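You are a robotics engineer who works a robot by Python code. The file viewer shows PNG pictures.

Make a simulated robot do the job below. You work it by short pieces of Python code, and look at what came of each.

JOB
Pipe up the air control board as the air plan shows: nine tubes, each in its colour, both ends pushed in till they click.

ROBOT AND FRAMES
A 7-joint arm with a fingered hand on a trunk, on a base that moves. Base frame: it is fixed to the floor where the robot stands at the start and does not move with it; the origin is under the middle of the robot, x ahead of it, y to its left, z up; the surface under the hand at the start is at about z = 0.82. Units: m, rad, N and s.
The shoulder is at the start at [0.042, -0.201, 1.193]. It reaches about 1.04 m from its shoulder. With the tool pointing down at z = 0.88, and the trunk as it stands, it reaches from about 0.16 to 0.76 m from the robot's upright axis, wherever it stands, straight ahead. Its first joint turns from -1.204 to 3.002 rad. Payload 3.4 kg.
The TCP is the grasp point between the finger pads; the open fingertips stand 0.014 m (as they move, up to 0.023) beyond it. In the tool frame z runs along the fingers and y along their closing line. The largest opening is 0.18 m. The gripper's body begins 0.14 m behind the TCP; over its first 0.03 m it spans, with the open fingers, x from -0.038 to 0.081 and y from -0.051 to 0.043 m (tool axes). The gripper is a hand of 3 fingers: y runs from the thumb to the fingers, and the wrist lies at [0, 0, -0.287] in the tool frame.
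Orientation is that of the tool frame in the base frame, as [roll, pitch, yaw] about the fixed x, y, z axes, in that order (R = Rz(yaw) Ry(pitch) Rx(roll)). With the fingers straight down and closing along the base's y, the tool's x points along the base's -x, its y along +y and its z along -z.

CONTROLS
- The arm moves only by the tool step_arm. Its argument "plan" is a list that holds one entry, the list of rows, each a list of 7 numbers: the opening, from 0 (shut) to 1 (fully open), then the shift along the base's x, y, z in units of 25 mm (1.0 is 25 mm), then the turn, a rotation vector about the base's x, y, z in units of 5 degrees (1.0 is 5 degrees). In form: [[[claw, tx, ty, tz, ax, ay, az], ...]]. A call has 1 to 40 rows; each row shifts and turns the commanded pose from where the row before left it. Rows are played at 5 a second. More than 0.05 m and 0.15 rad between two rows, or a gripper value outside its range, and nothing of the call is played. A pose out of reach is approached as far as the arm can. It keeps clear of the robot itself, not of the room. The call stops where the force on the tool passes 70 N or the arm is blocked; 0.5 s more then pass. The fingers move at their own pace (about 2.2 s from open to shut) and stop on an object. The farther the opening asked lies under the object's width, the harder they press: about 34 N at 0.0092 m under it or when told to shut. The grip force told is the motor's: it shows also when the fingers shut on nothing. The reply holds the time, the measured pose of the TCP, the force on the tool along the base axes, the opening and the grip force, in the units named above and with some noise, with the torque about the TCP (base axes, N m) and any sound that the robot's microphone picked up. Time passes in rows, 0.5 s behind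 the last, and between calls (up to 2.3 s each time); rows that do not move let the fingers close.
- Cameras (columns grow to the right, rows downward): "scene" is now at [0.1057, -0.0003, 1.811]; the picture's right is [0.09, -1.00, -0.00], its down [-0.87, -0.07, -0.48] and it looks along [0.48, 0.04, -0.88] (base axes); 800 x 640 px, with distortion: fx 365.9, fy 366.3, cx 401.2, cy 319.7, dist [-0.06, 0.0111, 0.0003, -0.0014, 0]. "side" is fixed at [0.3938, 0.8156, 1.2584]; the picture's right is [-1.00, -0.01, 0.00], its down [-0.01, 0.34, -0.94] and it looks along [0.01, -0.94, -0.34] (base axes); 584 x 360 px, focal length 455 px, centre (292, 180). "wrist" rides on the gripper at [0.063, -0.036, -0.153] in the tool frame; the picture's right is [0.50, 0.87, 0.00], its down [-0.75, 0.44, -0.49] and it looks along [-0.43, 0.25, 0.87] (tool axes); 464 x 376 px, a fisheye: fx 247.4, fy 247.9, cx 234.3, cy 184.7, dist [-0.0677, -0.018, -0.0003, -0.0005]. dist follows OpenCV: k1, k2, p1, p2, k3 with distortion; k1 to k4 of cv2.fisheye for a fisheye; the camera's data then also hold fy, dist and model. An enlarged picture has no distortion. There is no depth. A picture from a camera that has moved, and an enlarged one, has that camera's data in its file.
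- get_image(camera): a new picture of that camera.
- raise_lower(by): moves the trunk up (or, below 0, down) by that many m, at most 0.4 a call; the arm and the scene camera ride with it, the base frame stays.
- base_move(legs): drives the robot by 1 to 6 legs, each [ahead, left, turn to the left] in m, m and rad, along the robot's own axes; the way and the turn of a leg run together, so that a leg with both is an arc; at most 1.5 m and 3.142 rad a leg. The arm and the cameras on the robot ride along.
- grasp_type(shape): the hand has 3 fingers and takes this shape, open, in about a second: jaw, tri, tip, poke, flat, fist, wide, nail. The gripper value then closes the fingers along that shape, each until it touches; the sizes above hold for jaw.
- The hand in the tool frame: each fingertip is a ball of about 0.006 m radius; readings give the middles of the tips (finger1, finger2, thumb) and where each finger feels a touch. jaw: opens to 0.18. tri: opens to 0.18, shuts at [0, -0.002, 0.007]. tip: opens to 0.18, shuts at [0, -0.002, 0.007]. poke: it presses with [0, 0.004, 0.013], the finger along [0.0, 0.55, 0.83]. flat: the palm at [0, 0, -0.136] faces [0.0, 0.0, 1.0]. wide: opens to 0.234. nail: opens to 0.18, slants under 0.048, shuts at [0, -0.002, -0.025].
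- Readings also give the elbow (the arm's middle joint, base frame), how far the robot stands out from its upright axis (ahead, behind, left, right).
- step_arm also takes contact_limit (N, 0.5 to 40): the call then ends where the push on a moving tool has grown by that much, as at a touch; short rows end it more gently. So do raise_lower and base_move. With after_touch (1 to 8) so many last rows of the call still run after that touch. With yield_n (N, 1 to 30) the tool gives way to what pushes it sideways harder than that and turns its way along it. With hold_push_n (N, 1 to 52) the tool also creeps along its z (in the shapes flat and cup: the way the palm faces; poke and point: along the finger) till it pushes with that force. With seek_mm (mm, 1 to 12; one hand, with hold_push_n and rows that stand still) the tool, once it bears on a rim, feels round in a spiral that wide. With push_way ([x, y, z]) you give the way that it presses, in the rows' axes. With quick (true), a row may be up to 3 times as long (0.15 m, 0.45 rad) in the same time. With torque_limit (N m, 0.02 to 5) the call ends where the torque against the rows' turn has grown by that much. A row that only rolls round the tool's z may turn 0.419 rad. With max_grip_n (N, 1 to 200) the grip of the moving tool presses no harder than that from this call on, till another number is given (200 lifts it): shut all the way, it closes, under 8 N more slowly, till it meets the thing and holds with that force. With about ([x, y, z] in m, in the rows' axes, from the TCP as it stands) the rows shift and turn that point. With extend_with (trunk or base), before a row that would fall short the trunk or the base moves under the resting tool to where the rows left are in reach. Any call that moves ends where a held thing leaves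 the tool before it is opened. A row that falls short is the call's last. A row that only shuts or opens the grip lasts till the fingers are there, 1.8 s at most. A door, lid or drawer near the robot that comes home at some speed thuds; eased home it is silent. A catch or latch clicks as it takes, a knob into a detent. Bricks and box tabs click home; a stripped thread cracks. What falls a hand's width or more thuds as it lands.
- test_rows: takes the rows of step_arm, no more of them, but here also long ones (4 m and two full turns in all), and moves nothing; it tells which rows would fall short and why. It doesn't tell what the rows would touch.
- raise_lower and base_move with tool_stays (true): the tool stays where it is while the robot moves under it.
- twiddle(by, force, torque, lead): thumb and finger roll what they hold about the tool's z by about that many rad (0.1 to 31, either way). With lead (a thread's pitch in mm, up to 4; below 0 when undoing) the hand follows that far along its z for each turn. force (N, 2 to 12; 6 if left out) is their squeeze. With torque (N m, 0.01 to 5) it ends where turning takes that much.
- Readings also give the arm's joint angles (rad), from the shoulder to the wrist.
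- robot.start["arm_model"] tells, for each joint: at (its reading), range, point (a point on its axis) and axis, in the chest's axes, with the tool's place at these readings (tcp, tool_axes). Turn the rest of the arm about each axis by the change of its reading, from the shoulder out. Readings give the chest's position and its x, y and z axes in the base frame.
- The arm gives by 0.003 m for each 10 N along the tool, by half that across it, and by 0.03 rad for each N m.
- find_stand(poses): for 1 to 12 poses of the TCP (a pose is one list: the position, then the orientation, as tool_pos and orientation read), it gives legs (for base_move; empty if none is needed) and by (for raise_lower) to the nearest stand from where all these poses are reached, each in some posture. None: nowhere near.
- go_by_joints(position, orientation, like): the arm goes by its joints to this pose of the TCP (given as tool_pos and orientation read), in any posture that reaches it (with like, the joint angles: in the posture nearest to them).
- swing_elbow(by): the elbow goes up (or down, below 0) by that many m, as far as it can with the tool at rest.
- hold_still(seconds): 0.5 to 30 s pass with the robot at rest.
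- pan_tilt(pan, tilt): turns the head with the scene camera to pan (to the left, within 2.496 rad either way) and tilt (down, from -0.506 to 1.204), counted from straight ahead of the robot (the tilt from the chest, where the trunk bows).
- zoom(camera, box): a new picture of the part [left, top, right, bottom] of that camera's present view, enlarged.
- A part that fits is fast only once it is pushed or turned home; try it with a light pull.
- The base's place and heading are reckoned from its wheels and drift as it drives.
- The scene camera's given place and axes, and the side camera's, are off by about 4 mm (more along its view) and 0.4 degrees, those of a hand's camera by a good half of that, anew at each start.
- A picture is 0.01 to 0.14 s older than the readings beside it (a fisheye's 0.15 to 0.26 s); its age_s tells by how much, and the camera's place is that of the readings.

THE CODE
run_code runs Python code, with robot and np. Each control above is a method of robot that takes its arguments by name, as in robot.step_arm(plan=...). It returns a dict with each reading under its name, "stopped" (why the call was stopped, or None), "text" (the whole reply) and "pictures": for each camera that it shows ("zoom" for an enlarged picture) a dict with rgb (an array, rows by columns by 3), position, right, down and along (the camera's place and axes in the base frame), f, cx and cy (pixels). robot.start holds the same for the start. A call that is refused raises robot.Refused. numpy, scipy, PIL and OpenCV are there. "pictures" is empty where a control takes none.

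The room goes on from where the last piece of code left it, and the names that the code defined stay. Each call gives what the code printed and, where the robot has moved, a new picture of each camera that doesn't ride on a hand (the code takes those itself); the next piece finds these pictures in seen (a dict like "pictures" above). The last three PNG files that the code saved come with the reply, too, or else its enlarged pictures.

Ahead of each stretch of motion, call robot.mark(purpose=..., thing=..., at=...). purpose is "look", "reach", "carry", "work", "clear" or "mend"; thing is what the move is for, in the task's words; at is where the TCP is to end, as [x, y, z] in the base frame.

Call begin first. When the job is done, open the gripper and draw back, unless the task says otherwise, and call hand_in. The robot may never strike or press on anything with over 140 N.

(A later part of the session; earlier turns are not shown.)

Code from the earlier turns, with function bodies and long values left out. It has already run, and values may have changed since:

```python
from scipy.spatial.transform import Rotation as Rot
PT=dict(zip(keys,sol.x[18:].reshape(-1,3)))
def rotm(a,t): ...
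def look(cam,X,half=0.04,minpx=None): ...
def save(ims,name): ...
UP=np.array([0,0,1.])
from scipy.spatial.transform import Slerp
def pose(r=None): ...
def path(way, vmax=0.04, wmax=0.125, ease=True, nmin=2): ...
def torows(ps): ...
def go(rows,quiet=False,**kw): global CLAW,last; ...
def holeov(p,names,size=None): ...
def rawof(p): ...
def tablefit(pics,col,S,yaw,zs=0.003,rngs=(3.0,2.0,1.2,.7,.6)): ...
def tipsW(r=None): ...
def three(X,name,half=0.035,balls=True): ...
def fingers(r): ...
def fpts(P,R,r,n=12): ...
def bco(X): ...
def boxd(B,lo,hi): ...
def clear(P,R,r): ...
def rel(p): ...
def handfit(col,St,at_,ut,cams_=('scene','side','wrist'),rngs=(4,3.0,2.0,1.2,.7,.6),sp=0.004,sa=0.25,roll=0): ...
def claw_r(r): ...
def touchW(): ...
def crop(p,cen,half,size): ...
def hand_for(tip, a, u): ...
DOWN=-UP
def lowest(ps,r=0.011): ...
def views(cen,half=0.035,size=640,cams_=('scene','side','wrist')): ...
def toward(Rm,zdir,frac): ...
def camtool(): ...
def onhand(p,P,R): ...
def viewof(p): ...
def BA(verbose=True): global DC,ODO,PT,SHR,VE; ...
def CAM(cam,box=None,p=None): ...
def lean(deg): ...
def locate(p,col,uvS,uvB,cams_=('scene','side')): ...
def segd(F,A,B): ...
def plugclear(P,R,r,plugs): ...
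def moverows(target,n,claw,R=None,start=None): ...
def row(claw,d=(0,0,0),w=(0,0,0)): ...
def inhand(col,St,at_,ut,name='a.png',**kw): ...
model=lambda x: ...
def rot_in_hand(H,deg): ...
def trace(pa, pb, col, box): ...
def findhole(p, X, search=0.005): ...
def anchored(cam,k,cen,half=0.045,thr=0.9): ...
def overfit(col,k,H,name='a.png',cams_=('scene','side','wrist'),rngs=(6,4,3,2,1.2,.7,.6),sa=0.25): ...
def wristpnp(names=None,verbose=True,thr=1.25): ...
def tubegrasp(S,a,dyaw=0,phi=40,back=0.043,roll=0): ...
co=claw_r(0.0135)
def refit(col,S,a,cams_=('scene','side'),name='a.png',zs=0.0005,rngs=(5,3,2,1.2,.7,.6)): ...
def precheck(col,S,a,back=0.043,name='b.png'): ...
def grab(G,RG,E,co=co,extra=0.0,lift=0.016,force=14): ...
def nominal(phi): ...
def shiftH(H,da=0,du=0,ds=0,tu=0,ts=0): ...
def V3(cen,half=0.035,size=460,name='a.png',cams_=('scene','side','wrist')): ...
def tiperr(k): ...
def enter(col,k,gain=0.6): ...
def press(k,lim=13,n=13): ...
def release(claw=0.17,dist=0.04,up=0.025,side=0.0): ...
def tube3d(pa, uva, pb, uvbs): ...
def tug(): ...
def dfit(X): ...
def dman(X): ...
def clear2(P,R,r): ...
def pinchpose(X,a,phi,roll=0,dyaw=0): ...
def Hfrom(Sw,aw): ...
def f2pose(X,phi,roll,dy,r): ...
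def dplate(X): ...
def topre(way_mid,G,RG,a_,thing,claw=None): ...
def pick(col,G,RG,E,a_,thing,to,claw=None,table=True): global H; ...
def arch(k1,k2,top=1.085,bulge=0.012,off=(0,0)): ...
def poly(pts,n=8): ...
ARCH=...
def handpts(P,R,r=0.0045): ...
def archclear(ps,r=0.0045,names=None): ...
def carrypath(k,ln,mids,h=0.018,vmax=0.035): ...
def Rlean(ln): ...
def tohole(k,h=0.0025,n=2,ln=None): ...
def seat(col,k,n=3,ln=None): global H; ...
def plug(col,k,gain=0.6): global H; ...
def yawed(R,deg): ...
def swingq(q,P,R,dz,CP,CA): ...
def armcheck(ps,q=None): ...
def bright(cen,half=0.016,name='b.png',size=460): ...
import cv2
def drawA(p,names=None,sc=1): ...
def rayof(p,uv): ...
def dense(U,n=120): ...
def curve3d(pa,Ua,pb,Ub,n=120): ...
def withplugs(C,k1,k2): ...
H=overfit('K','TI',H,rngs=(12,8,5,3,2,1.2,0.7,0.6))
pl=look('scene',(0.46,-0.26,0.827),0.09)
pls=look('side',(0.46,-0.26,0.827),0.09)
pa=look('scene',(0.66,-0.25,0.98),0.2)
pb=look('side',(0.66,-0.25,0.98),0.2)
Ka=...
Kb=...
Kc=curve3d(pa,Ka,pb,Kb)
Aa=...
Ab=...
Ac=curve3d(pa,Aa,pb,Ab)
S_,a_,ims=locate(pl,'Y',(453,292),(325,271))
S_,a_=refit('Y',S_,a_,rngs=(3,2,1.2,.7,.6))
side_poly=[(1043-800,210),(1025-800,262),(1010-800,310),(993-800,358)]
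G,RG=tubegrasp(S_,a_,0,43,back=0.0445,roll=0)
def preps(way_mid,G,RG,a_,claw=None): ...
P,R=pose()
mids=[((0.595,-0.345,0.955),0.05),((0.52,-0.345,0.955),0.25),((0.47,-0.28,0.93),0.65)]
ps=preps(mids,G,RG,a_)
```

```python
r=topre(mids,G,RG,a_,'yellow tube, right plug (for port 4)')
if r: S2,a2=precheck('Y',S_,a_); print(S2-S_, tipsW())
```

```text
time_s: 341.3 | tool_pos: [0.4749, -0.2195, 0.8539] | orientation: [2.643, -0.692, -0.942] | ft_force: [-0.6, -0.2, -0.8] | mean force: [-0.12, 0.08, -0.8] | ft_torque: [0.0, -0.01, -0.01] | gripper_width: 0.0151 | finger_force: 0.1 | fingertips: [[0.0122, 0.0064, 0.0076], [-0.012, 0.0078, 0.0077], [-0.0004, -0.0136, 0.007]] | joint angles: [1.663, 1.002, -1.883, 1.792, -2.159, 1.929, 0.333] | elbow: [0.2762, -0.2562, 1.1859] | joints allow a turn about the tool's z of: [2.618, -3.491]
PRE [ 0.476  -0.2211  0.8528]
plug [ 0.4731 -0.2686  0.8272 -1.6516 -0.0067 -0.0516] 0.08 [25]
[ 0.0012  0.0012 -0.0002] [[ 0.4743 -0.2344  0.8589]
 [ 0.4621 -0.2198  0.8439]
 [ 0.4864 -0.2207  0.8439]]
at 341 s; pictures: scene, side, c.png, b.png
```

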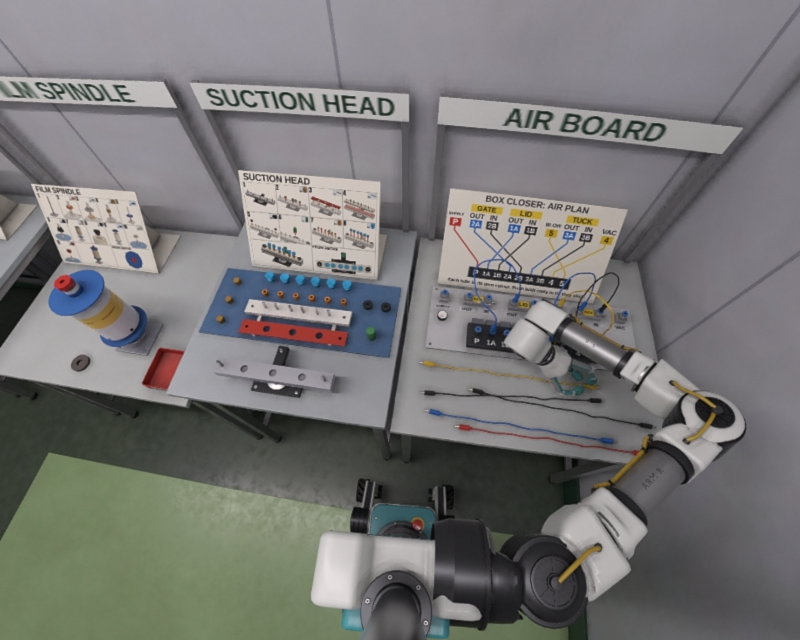

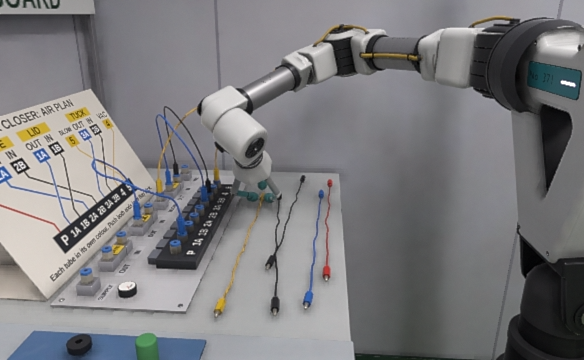

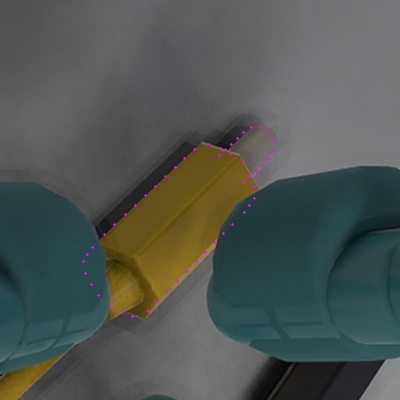

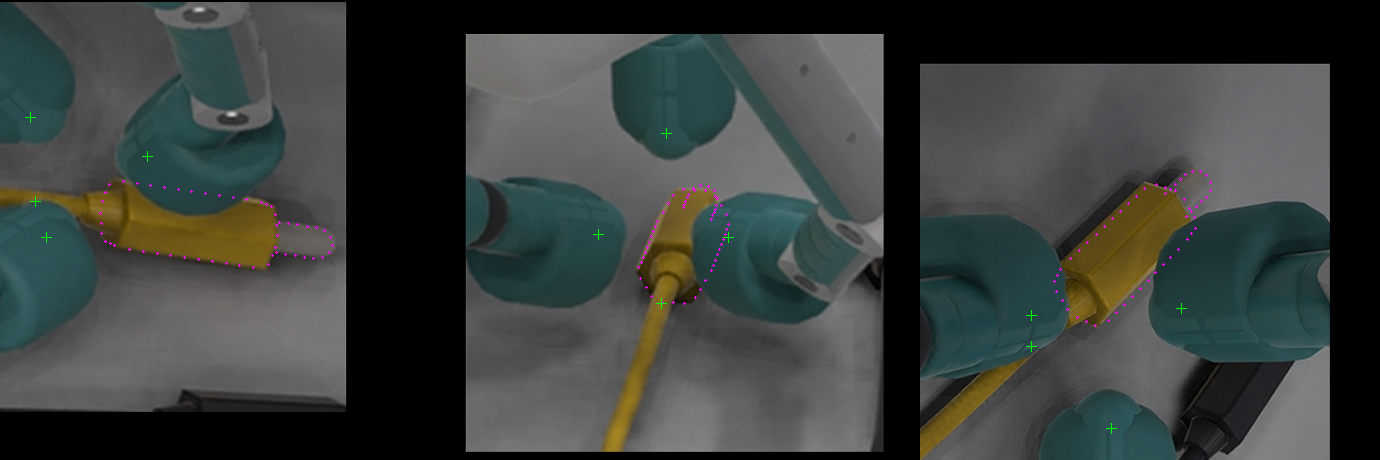

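```python
E=np.array([-0.0008,-0.0007,0])
pick('Y',G,RG,E,a_,'yellow tube to port 4','4')
print(H)
```

```text
down [0.4785, -0.2235, 0.8373] [0.3, -0.2, -0.1] [[0.4778, -0.2385, 0.8421], [0.4662, -0.2226, 0.8282], [0.49, -0.2247, 0.8273]] []
shut [0.4789, -0.2232, 0.8339] [2.3, 0.3, 10.8] [[0.4772, -0.2323, 0.8326], [0.4716, -0.2283, 0.8262], [0.4828, -0.2267, 0.8279]] [None, None, [0.4809, -0.2294, 0.8235]]
up [0.4778, -0.2187, 0.8723] [[0.0027, 0.0037, 0.0078], [-0.0036, 0.005, 0.0081], [0.0001, -0.0047, 0.0064]]
plug [ 0.4682 -0.267   0.855 ] [-0.169 -0.964 -0.204] roll 0.09 0.08 [25, 1, 12]
tips (along,up,side) [[-0.0428, 0.0064, 0.0], [-0.0447, 0.0022, 0.0045], [-0.0479, 0.0016, -0.0055]] phi 31.9
{'S': array([0.0154, 0.0154, 0.0475]), 'a': array([0.4068, 0.3373, 0.8489]), 'u': array([ 0.7344,  0.432 , -0.5235])}
at 346 s; pictures: scene, side, b.png, a.png
```

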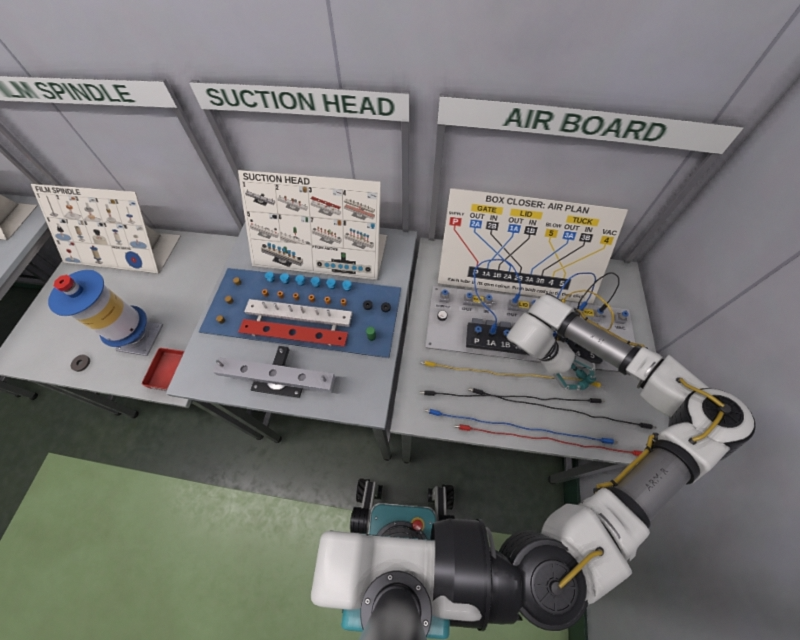

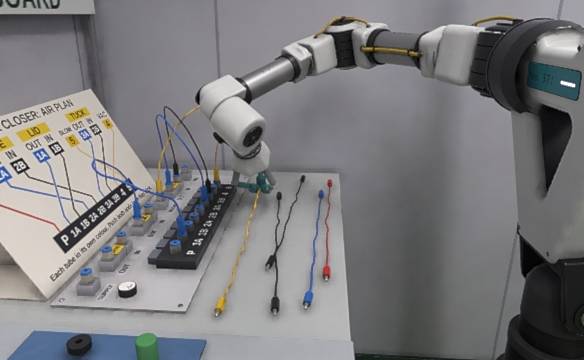

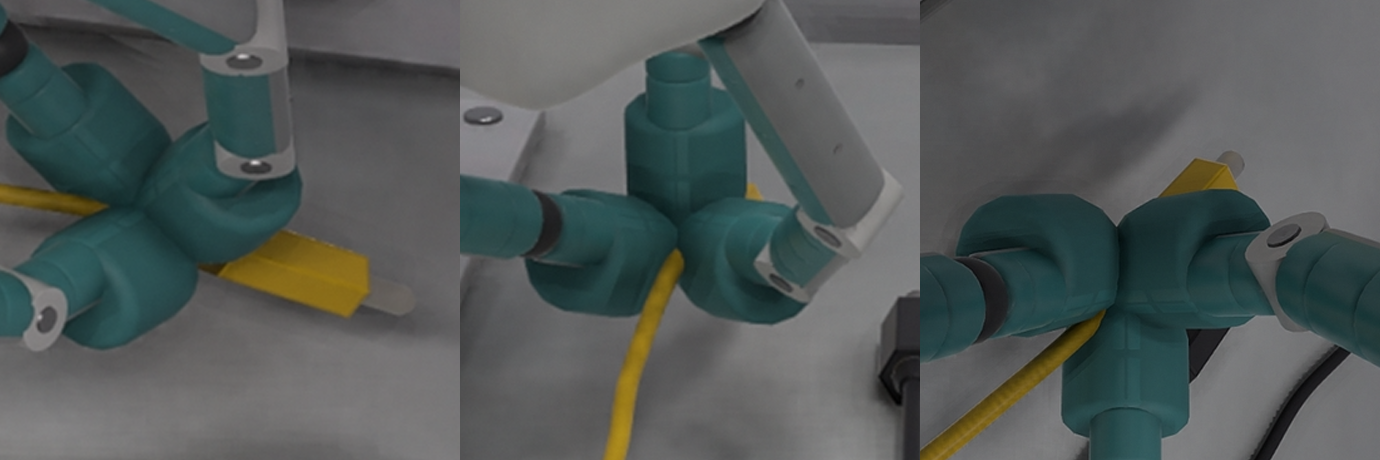

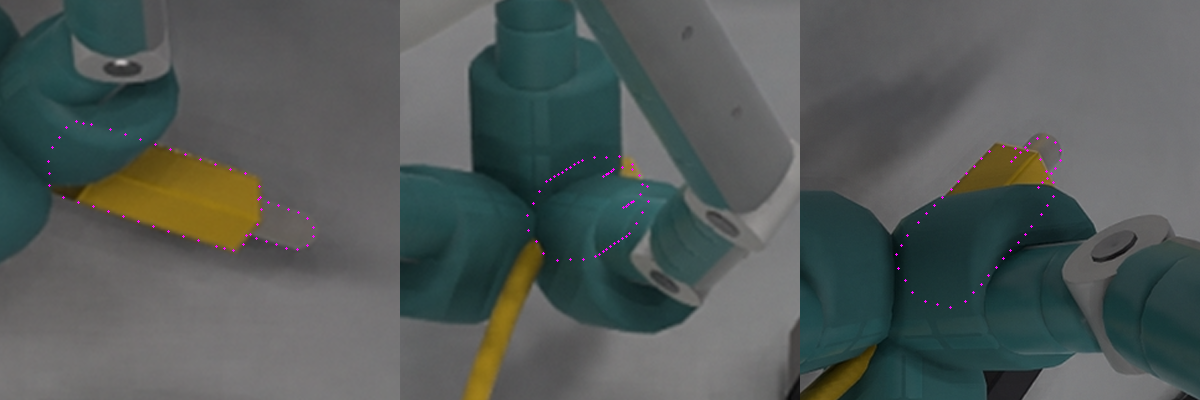

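```python
def fingclear(P,R,r=0.0045,names=None):
    F=fpts(P,R,r); hp=handpts(P,R,r); out={}
    for nm,A in ARCH.items():
        if names and nm not in names: continue
        v=[np.linalg.norm(f[:,None]-A[None],axis=2).min()-0.007 for f in F]+[np.linalg.norm(hp[k][0][:,None]-A[None],axis=2).min()-hp[k][1] for k in('body','cam')]
        if min(v)<0.03: out[nm]=np.round(np.array(v)*1000).astype(int).tolist()
    return out
for ln in (-30,-15,0,15,30,45):
    for h in (0.018,-0.013):
        Ph,Rh=hand_for(PT['4']+UP*h,DOWN,lean(ln))
        print(ln,h,fingclear(Ph,Rh),[f[23].round(3).tolist() for f in fpts(Ph,Rh,0.0045)] if h<0 else '')
print(ARCH['Y1'][-30:-6:2].round(3))
```

```text
-30 0.018 {'Y1': [21, 33, 15, 24, 97], 'K1': [43, 28, 43, 113, 184]} 
-30 -0.013 {'Y1': [29, 38, 9, 15, 88], 'K1': [42, 20, 42, 99, 175]} [[0.507, -0.268, 0.949], [0.551, -0.184, 0.991], [0.597, -0.276, 1.0]]
-15 0.018 {'Y1': [26, 33, 9, 22, 93], 'K1': [42, 21, 43, 105, 182]} 
-15 -0.013 {'Y1': [33, 38, 3, 15, 85], 'K1': [41, 12, 42, 92, 170]} [[0.5, -0.244, 0.949], [0.563, -0.174, 0.991], [0.584, -0.275, 1.0]]
0 0.018 {'Y1': [30, 34, 3, 21, 91], 'K1': [40, 13, 43, 96, 175]} 
0 -0.013 {'Y1': [35, 39, -4, 17, 84], 'K1': [39, 4, 42, 82, 163]} [[0.498, -0.219, 0.949], [0.578, -0.168, 0.991], [0.572, -0.271, 1.0]]
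15 0.018 {'Y1': [32, 34, -4, 22, 89], 'K1': [38, 9, 43, 85, 166]} 
15 -0.013 {'Y1': [37, 39, 0, 19, 85], 'K1': [37, 0, 41, 70, 154]} [[0.503, -0.195, 0.949], [0.594, -0.166, 0.991], [0.561, -0.264, 1.0]]
30 0.018 {'Y1': [34, 34, -2, 24, 89], 'K1': [35, 6, 42, 72, 155]} 
30 -0.013 {'Y1': [39, 39, 7, 24, 87], 'K1': [33, -6, 41, 57, 143]} [[0.515, -0.173, 0.949], [0.609, -0.169, 0.991], [0.552, -0.255, 1.0]]
45 0.018 {'Y1': [35, 29, 5, 24, 91], 'K1': [29, 3, 42, 59, 142]} 
45 -0.013 {'Y1': [41, 39, 14, 27, 90], 'K1': [26, -3, 40, 43, 130]} [[0.531, -0.155, 0.949], [0.624, -0.175, 0.991], [0.546, -0.243, 1.0]]
[[ 0.607 -0.202  1.069]
 [ 0.598 -0.208  1.071]
 [ 0.586 -0.211  1.074]
 [ 0.578 -0.218  1.071]
 [ 0.571 -0.224  1.062]
 [ 0.568 -0.231  1.045]
 [ 0.567 -0.239  1.025]
 [ 0.57  -0.246  1.002]
 [ 0.575 -0.253  0.979]
 [ 0.582 -0.262  0.956]
 [ 0.588 -0.269  0.933]
 [ 0.591 -0.27   0.91 ]]
at 346 s; pictures: none, as the robot has not moved
```

```python
def carry2(k,ln,mids,h=0.018,back=0.03,vmax=0.035):
    P,R=pose(); Ph,Rh=hand_for(PT[k]+UP*h,DOWN,lean(ln))
    Rm=Slerp([0,1],Rot.from_matrix([R,Rh]))
    way=[(P,R,0)]+[(np.array(X),(Rm(f).as_matrix() if np.isscalar(f) else f),0) for X,f in mids]+[(Ph+UP*0.012+lean(ln)*back,Rh,0),(Ph,Rh,0)]
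    return path(way,vmax=vmax,wmax=0.13)
def pathclear(ps,r=0.0045):
    for i,p in enumerate(ps):
        c=fingclear(p[0],p[1],r); tip=p[0]+p[1]@(H['S']+H['a']*0.013)
        if c and min(min(v) for v in c.values())<15: print(i,p[0].round(3),tip.round(3),c)
ps=carry2('4',-18,[((0.475,-0.225,0.93),0.35),((0.505,-0.245,0.965),0.85)])
pathclear(ps); archclear(ps); armcheck(ps)
print(np.array([p[0]+p[1]@(H['S']+H['a']*0.013) for p in ps]).round(3)[::2])
```

```text
15 [ 0.555 -0.237  0.963] [ 0.561 -0.235  0.898] {'Y1': [26, 25, 7, 56, 124]}
16 [ 0.576 -0.232  0.956] [ 0.583 -0.23   0.891] {'Y1': [24, 27, 0, 34, 104]}
17 [ 0.587 -0.229  0.951] [ 0.593 -0.227  0.886] {'Y1': [26, 33, 10, 22, 93], 'K1': [42, 22, 43, 107, 183]}
18 {('Y1', 'fing'): (-0.0, 16), ('K1', 'fing'): (0.022, 17), ('Y1', 'body'): (0.022, 17), ('Y1', 'cam'): (0.032, 4)}
{('wall', 'elbow'): (0.047, 14)} q [ 1.82  1.53 -1.74  1.68 -1.59  1.02  0.93] q6max 1.91 elbow [ 0.09  -0.334  1.193]
[[ 0.466 -0.28   0.852]
 [ 0.461 -0.277  0.864]
 [ 0.457 -0.273  0.878]
 [ 0.457 -0.268  0.886]
 [ 0.461 -0.264  0.892]
 [ 0.473 -0.261  0.897]
 [ 0.491 -0.256  0.9  ]
 [ 0.527 -0.245  0.899]
 [ 0.583 -0.23   0.891]]
at 346 s; pictures: none, as the robot has not moved
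```

```python
ps=carry2('4',-25,[((0.475,-0.228,0.93),0.35),((0.508,-0.258,0.962),0.85)])
pathclear(ps); archclear(ps); q=armcheck(ps)
r=go(torows(ps)+[row(0)]*2)
H=overfit('Y','4',H,rngs=(12,8,5,3,2,1.2,0.7,0.6))
pa=look('scene',(0.6,-0.22,0.96),0.2); pb=look('side',(0.6,-0.22,0.96),0.2); save([pa['rgb'],cv2.resize(pb['rgb'],None,fx=1.3,fy=1.3)],'b.png')
```

```text
14 [ 0.555 -0.242  0.963] [ 0.561 -0.24   0.898] {'Y1': [23, 22, 5, 58, 126]}
15 [ 0.577 -0.234  0.956] [ 0.583 -0.231  0.892] {'Y1': [21, 26, 2, 35, 106]}
16 [ 0.587 -0.23   0.951] [ 0.593 -0.227  0.886] {'Y1': [23, 33, 13, 23, 95], 'K1': [43, 26, 43, 110, 185]}
17 {('Y1', 'fing'): (0.002, 15), ('K1', 'fing'): (0.026, 16), ('Y1', 'body'): (0.023, 16), ('Y1', 'cam'): (0.03, 4)}
{('wall', 'elbow'): (0.047, 13)} q [ 1.82  1.53 -1.76  1.63 -1.48  1.01  0.72] q6max 1.91 elbow [ 0.089 -0.334  1.192]
time_s: 349.7 | tool_pos: [0.5862, -0.2314, 0.9495] | orientation: [-2.77, 0.422, -2.139] | ft_force: [0.7, 0.0, 0.6] | mean force: [0.17, -0.16, 0.15] | ft_torque: [0.01, 0.01, -0.05] | gripper_width: 0.0 | finger_force: 6.3 | fingertips: [[0.0027, 0.0037, 0.0078], [-0.0027, 0.0051, 0.0081], [-0.0003, -0.0047, 0.008]] | joint angles: [1.745, 1.538, -1.67, 1.649, -1.494, 1.019, 0.737] | elbow: [0.0869, -0.3327, 1.1917] | joints allow a turn about the tool's z of: [2.269, -3.665]
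scene hole shift mm [0.3 0.1] score 1.91
side hole shift mm [0.5 0.3] score 0.35
wrist hole shift mm [ 0.8 -1.4] score 1.86
tip-hole mm [ -0.1 -12.6  19.2] axis [-0.007 -0.2   -0.98 ] fit 0.11 [12, 16, 23] [-0.001 -0.    -0.002  0.079 -0.195  0.159]
at 350 s; pictures: scene, side, a.png, b.png
```

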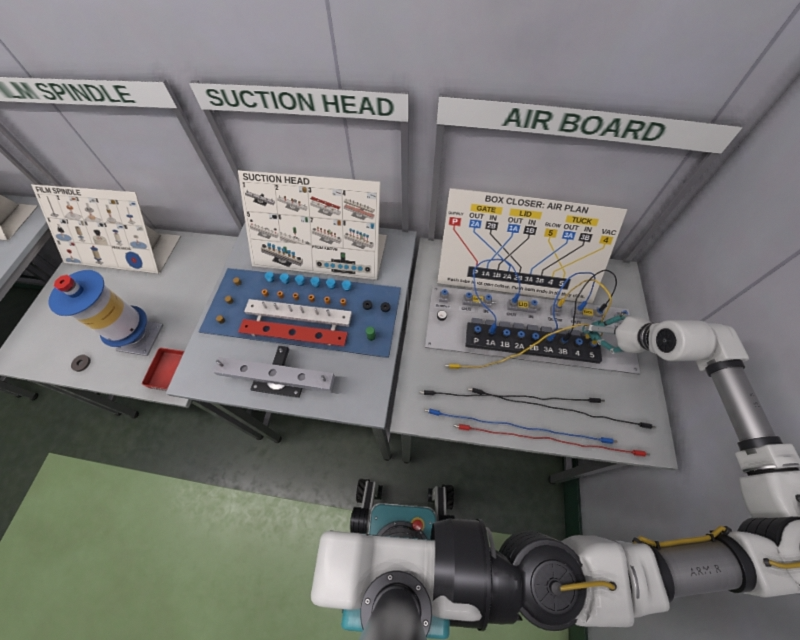

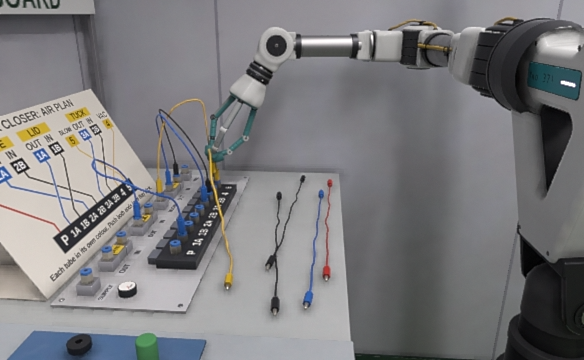

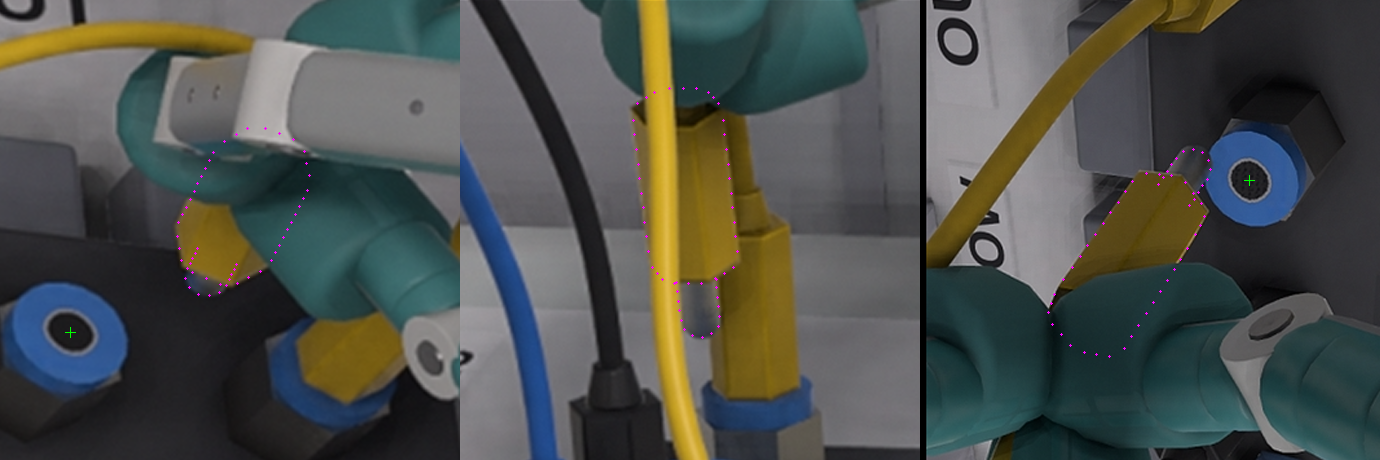

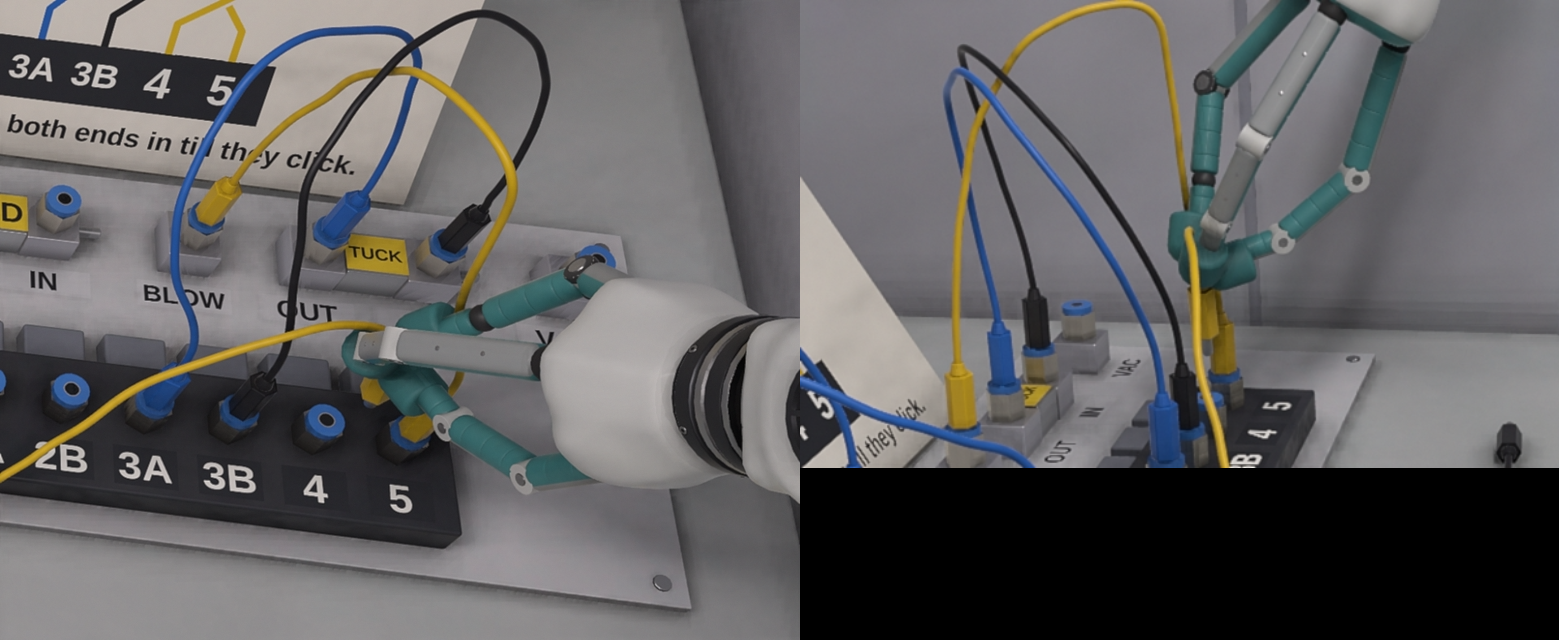

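```python
P,R=pose(); Pt,Rt=hand_for(PT['4']+UP*0.0035,DOWN,lean(-15))
ps=[(P,R,0),(Pt,Rt,0),(Pt-UP*0.016,Rt,0)]
print([fingclear(p[0],p[1]) for p in ps]); armcheck(ps)
print([np.round([segd(f,PT['5'],PT['5']+UP*0.034).min()-0.0068 for f in fpts(p[0],p[1],0.0045)],3) for p in ps])
seat('Y','4',ln=-15)
```

```text
[{'Y1': [23, 32, 11, 23, 96], 'K1': [44, 27, 44, 111, 186]}, {'Y1': [33, 31, 1, 29, 104], 'K1': [40, 23, 42, 113, 188]}, {'Y1': [34, 34, -2, 26, 102], 'K1': [40, 19, 42, 107, 183]}]
{('wall', 'elbow'): (0.048, 2)} q [ 1.66  1.57 -1.74  1.62 -1.34  0.83  0.81] q6max 1.01 elbow [ 0.073 -0.337  1.185]
[array([0.047, 0.053, 0.049]), array([0.04 , 0.045, 0.039]), array([0.034, 0.039, 0.029])]
[0.5845, -0.2304, 0.9342] None
scene hole shift mm [-0.3  0.5] score 1.37
side hole shift mm [0.2 0. ] score 0.99
wrist hole shift mm [ 1.6 -2.4] score 1.36
tip-hole mm [-0.9 -0.6  4.3] axis [-0.018 -0.022 -1.   ] fit 0.12 [16, 20, 22] [-0.001 -0.001  0.001  0.02  -0.017  0.378]
err [-0.8545 -0.6148  4.2562] depth mm 5.0 [-0.4, 0.2, -1.3]
time_s: 356.1 | tool_pos: [0.5848, -0.2306, 0.9126] | orientation: [-2.894, 0.594, -2.371] | ft_force: [-1.6, -0.4, 4.2] | ft_torque: [0.02, -0.02, 0.0] | gripper_width: 0.0 | finger_force: 15.2 | fingertips: [[0.001, 0.0018, 0.0069], [-0.0036, 0.0038, 0.0079], [-0.0005, -0.0049, 0.0076]] | joint angles: [1.632, 1.578, -1.709, 1.635, -1.351, 0.813, 0.826] | elbow: [0.0722, -0.3336, 1.1851] | joints allow a turn about the tool's z of: [2.094, -3.665] | stopped in row 12: the force on the tool changed by as much as was asked; the commanded pose now lies on the row's line, as far along as the tool got
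snap False
at 356 s; pictures: scene, side, c.png, a.png
```

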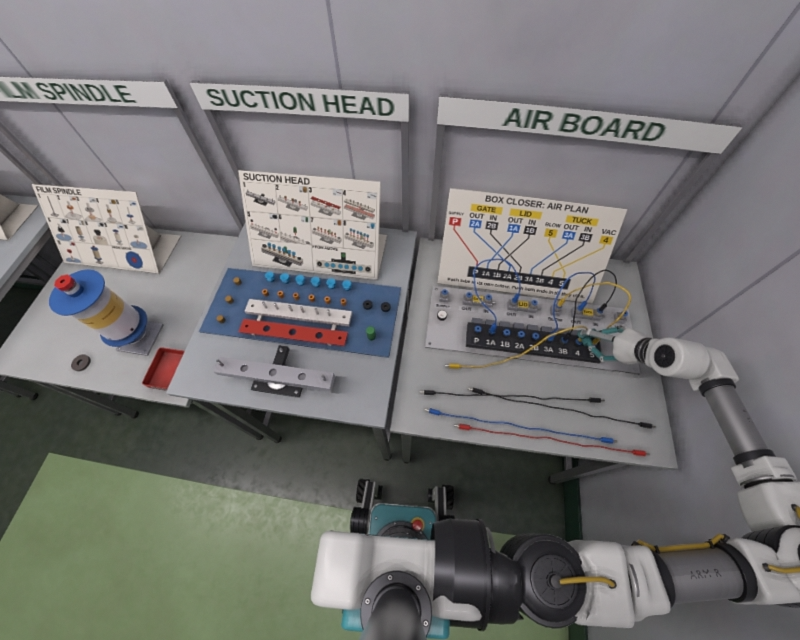

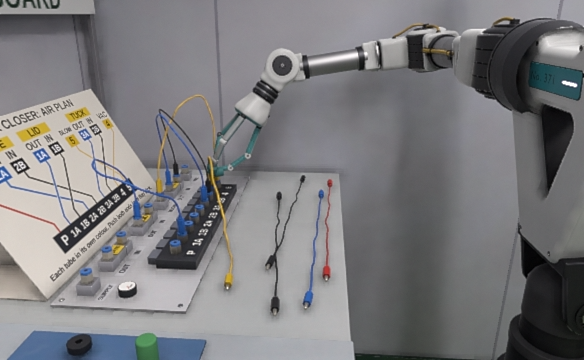

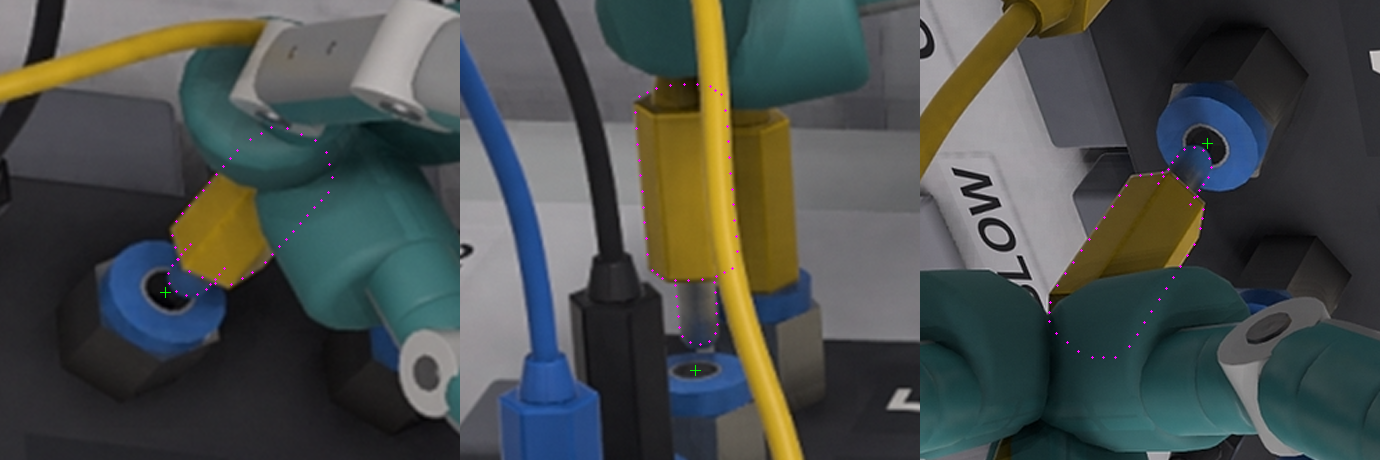

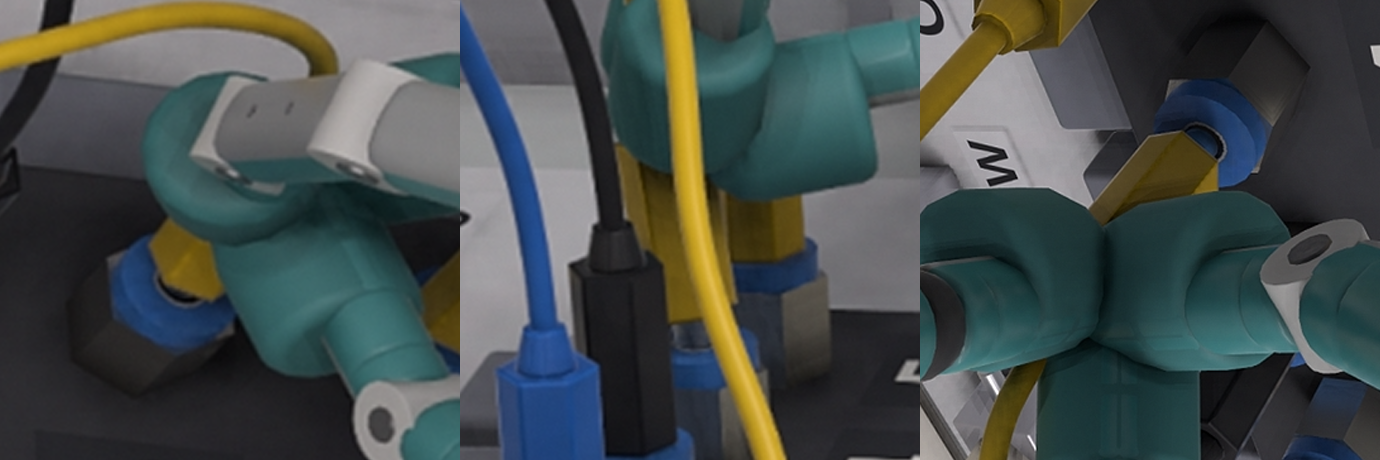

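```python
Hn=dict(H); P,R=pose()
Hn['S']=R.T@(PT['4']+UP*0.004-P); Hn['a']=R.T@np.array([-0.1,0,-0.995]); 
Hn=overfit('Y','4',Hn,rngs=(8,5,3,2,1.2,0.7,0.6))
S=P+R@Hn['S']; a=R@Hn['a']
print('S',S-PT['4'],'a',a); T=tipsW(); print(((T-S)*1000).round(1), touchW())
print('boot',((S-a*0.026-S)*1000).round(1),((-a*0.034)*1000).round(1))
v=views(PT['4']+UP*0.025,0.03,640); save([(255*(p['rgb']/255.)**0.6).astype(np.uint8) for p in v],'b.png')
```

```text
scene hole shift mm [-0.2  1. ] score 0.75
side hole shift mm [-0.1  0.2] score 0.31
wrist hole shift mm [ 0.9 -2.4] score 0.74
tip-hole mm [-1.8 -2.1 -8.3] axis [-0.158 -0.028 -0.987] fit 0.12 [5, 15, 15] [-0.    -0.002 -0.001  0.063 -0.017  0.177]
S [ 0.0002 -0.0017  0.0045] a [-0.1582 -0.0281 -0.987 ]
[[-6.3  0.1 33.8]
 [-4.2  4.5 35.2]
 [-1.2 -4.2 35.4]] []
boot [ 4.1  0.7 25.7] [ 5.4  1.  33.6]
at 356 s; pictures: a.png, b.png
```

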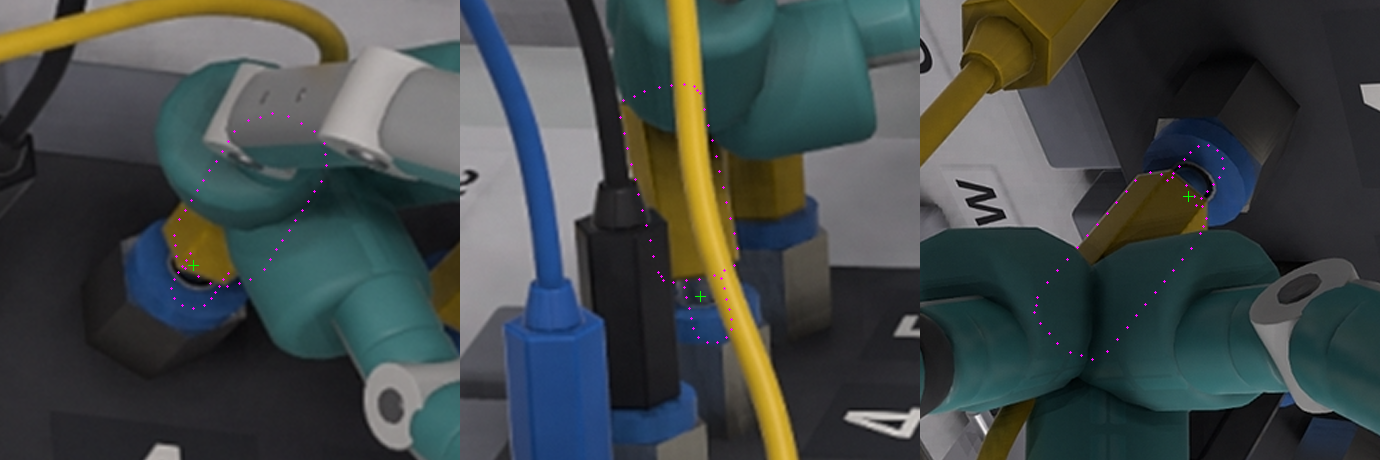

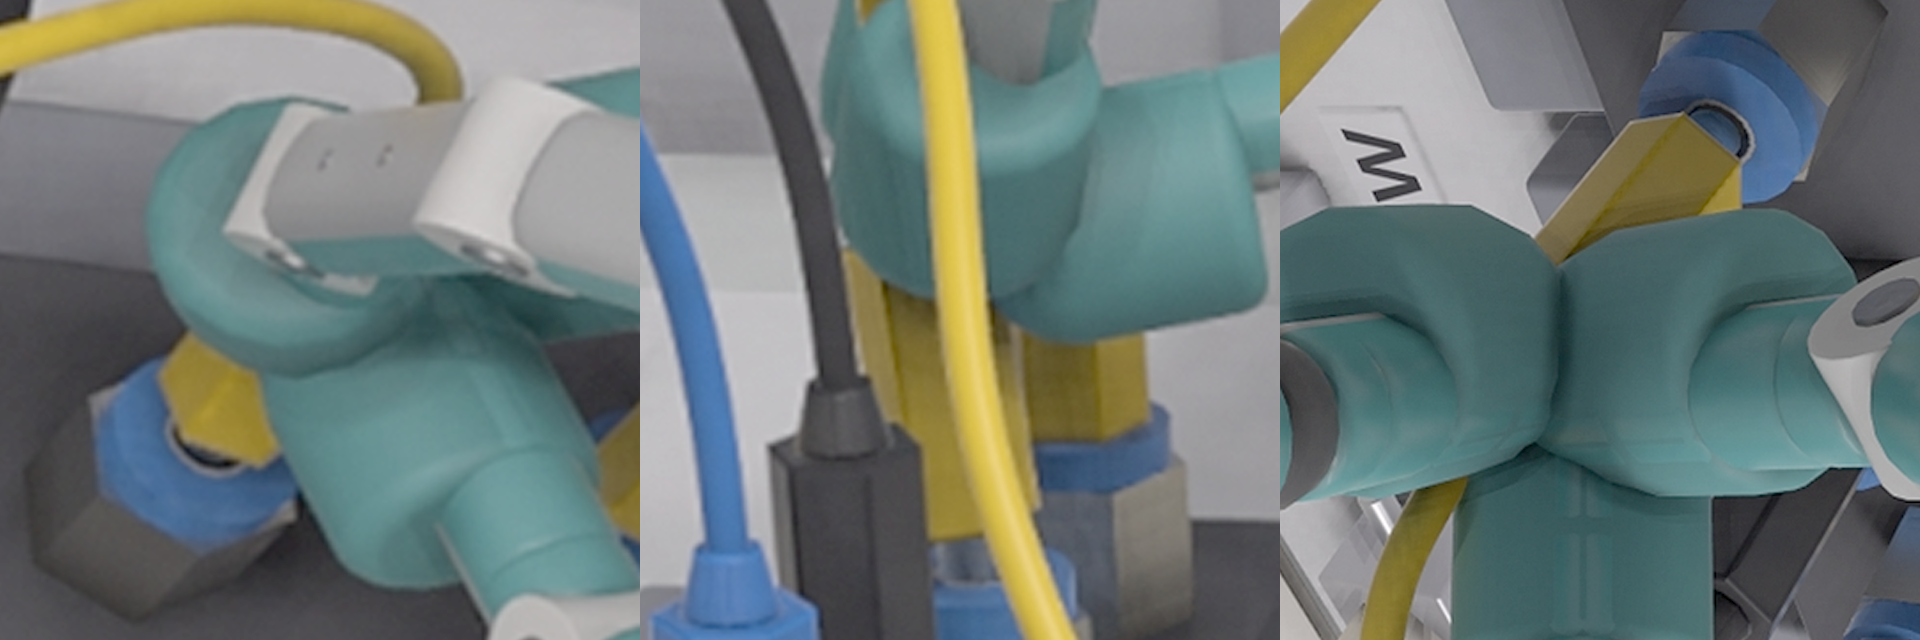

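```python
def tiltabout(X,axis,deg,shift):
    P,R=pose(); Q=rotm(axis/np.linalg.norm(axis),np.radians(deg))
    return X+Q@(P-X)+np.array(shift),Q@R
P,R=pose(); hz=R[:,2].copy(); print(np.degrees(np.arccos(-hz[2])),hz)
X=tipsW().mean(0)
ax=np.cross(np.array([-1,0,0.]),UP)   # turns the hand's body from -x toward up
Pt,Rt=tiltabout(X,ax,11,(0.002,0.001,0.007)); print(Pt-P,np.degrees(np.arccos(-Rt[2,2])),Rt[:,2])
print(fingclear(Pt,Rt))
robot.mark(purpose='mend',thing='yellow plug leaning in port 4',at=list(map(float,Pt)))
r=go(moverows(Pt,3,0,Rt)+[row(0)]*2,contact_limit=10)
P,R=pose(); Hn['S']=R.T@(PT['4']+UP*0.005-P); Hn['a']=R.T@np.array([-0.05,0,-0.998]); Hn['u']=R.T@lean(-15)
Hn=overfit('Y','4',Hn,rngs=(8,5,3,2,1.2,0.7,0.6))
S=P+R@Hn['S']; a=R@Hn['a']
print('S',S-PT['4'],'a',a); T=tipsW(); print(((T-S)*1000).round(1), touchW())
v=views(PT['4']+UP*0.025,0.03,640); save([(255*(p['rgb']/255.)**0.6).astype(np.uint8) for p in v],'b.png')
```

```text
36.540395421875196 [ 0.56    0.2021 -0.8034]
[0.0031 0.001  0.0078] 26.422805452228214 [ 0.3964  0.2021 -0.8955]
{'Y1': [34, 13, 5, 5, 89], 'K1': [40, 13, 41, 94, 175]}
time_s: 358.0 | tool_pos: [0.5886, -0.2285, 0.9201] | orientation: [-3.04, 0.443, -2.442] | ft_force: [-0.8, -1.1, -1.1] | mean force: [-1.05, -0.78, -1.15] | ft_torque: [-0.01, -0.02, -0.01] | gripper_width: 0.0 | finger_force: 19.8 | fingertips: [[0.0018, 0.002, 0.0062], [-0.0003, 0.0041, 0.0081], [0.0005, -0.0043, 0.007]] | joint angles: [1.677, 1.452, -1.663, 1.503, -1.368, 1.098, 0.89] | elbow: [0.1197, -0.3265, 1.1897] | joints allow a turn about the tool's z of: [2.094, -3.84]
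scene hole shift mm [-0.   1.1] score 0.7
side hole shift mm [0.7 0.1] score 0.42
wrist hole shift mm [ 0.6 -3.5] score 0.8
tip-hole mm [ 0.3 -0.3 -8.4] axis [-0.079  0.008 -0.997] fit 0.14 [13, 26, 14] [ 0.    -0.002 -0.001  0.027  0.014  0.379]
S [ 0.0013 -0.0004  0.0046] a [-0.0789  0.0083 -0.9968]
[[-5.8  0.4 41.2]
 [-4.9  3.6 40.2]
 [-0.8 -3.7 41.6]] []
at 359 s; pictures: scene, side, a.png, b.png
```

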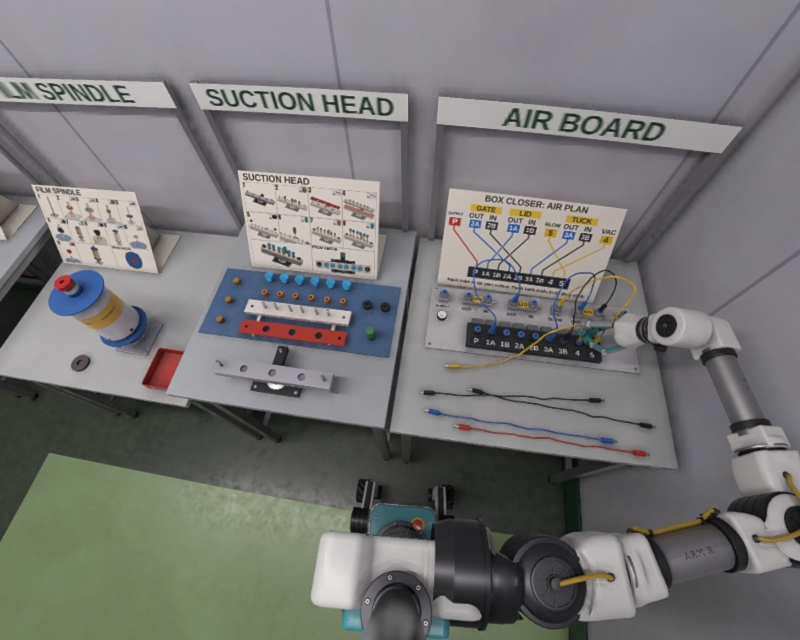

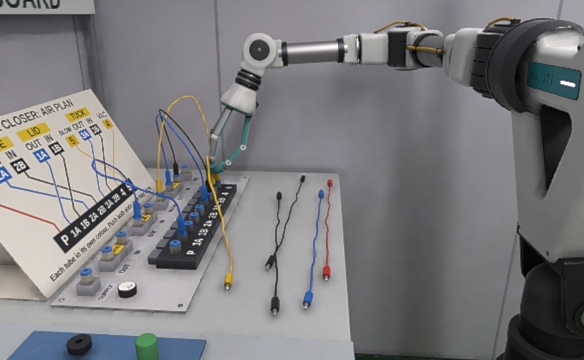

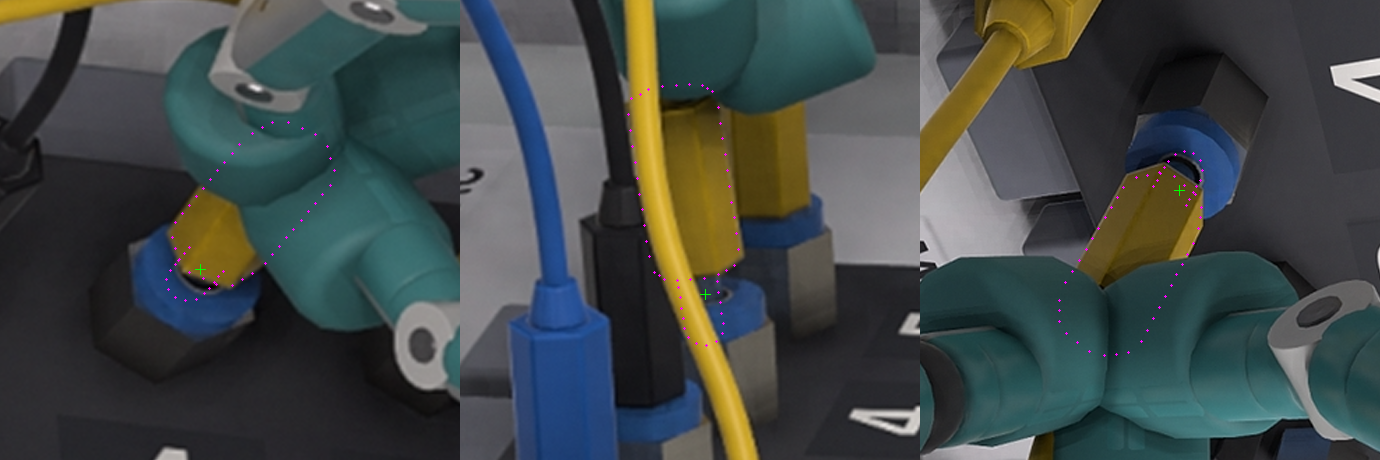

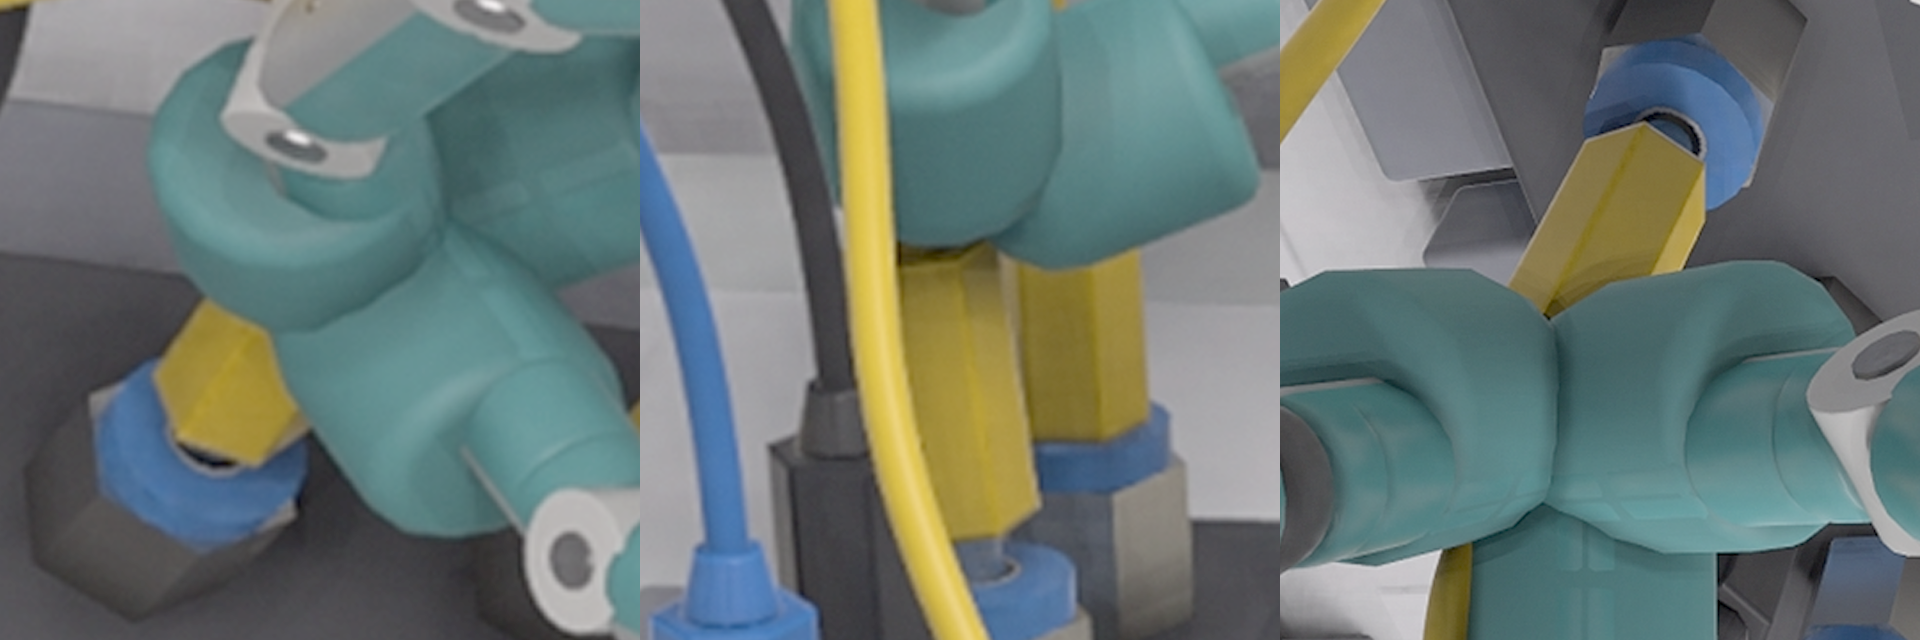

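```python
P,R=pose(); C=S-a*0.039
Pt=C-R@np.array([0,0,0.007]); print(Pt-P)
print(plugclear(Pt,R,0.0135,[(S,a)]))
d=Pt-P
r=go([row(co,d*0.1),row(co,d*0.3),row(co,d*0.3),row(co,d*0.3),row(co),row(co)],contact_limit=4)
P,R=pose(); Hn['S']=R.T@(S-P); Hn['a']=R.T@a; Hn['u']=R.T@lean(-15)
Hn=overfit('Y','4',Hn,rngs=(8,5,3,2,1.2,0.7,0.6))
S=P+R@Hn['S']; a=R@Hn['a']
print('S',S-PT['4'],'a',a); T=tipsW(); print(((T-S)*1000).round(1), touchW())
v=views(PT['4']+UP*0.035,0.035,640); save([(255*(p['rgb']/255.)**0.6).astype(np.uint8) for p in v],'b.png')
```

```text
[ 0.0061 -0.0003 -0.0025]
[np.float64(0.0066), np.float64(0.0119), np.float64(0.0111)]
time_s: 360.8 | tool_pos: [0.5941, -0.2282, 0.9177] | orientation: [-3.04, 0.443, -2.442] | ft_force: [-0.2, -0.5, 0.3] | mean force: [-0.45, -0.02, 0.24] | ft_torque: [-0.04, 0.01, -0.01] | gripper_width: 0.0148 | finger_force: 0.0 | fingertips: [[0.0115, 0.007, 0.0074], [-0.0126, 0.0071, 0.0082], [0.0005, -0.0142, 0.0071]] | touch: [[0.0101, 0.0061, 0.0131], -, -] | joint angles: [1.67, 1.436, -1.663, 1.482, -1.363, 1.093, 0.881] | elbow: [0.127, -0.328, 1.1922] | joints allow a turn about the tool's z of: [2.094, -3.84]
scene hole shift mm [-0.4  1.2] score 0.67
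side hole shift mm [0.5 0.2] score 0.71
wrist hole shift mm [ 1.6 -3.1] score 0.75
tip-hole mm [-0.5 -0.7 -7.6] axis [-0.071 -0.032 -0.997] fit 0.08 [22, 18, 15] [-0.001  0.001  0.002  0.    -0.041  0.332]
S [ 0.0005 -0.0002  0.0054] a [-0.071  -0.0323 -0.997 ]
[[ -8.8  -0.9  32.3]
 [  8.1  13.3  41.9]
 [ 11.6 -11.3  39.2]] [[0.5885, -0.2267, 0.901], None, None]
at 361 s; pictures: scene, side, a.png, b.png
```

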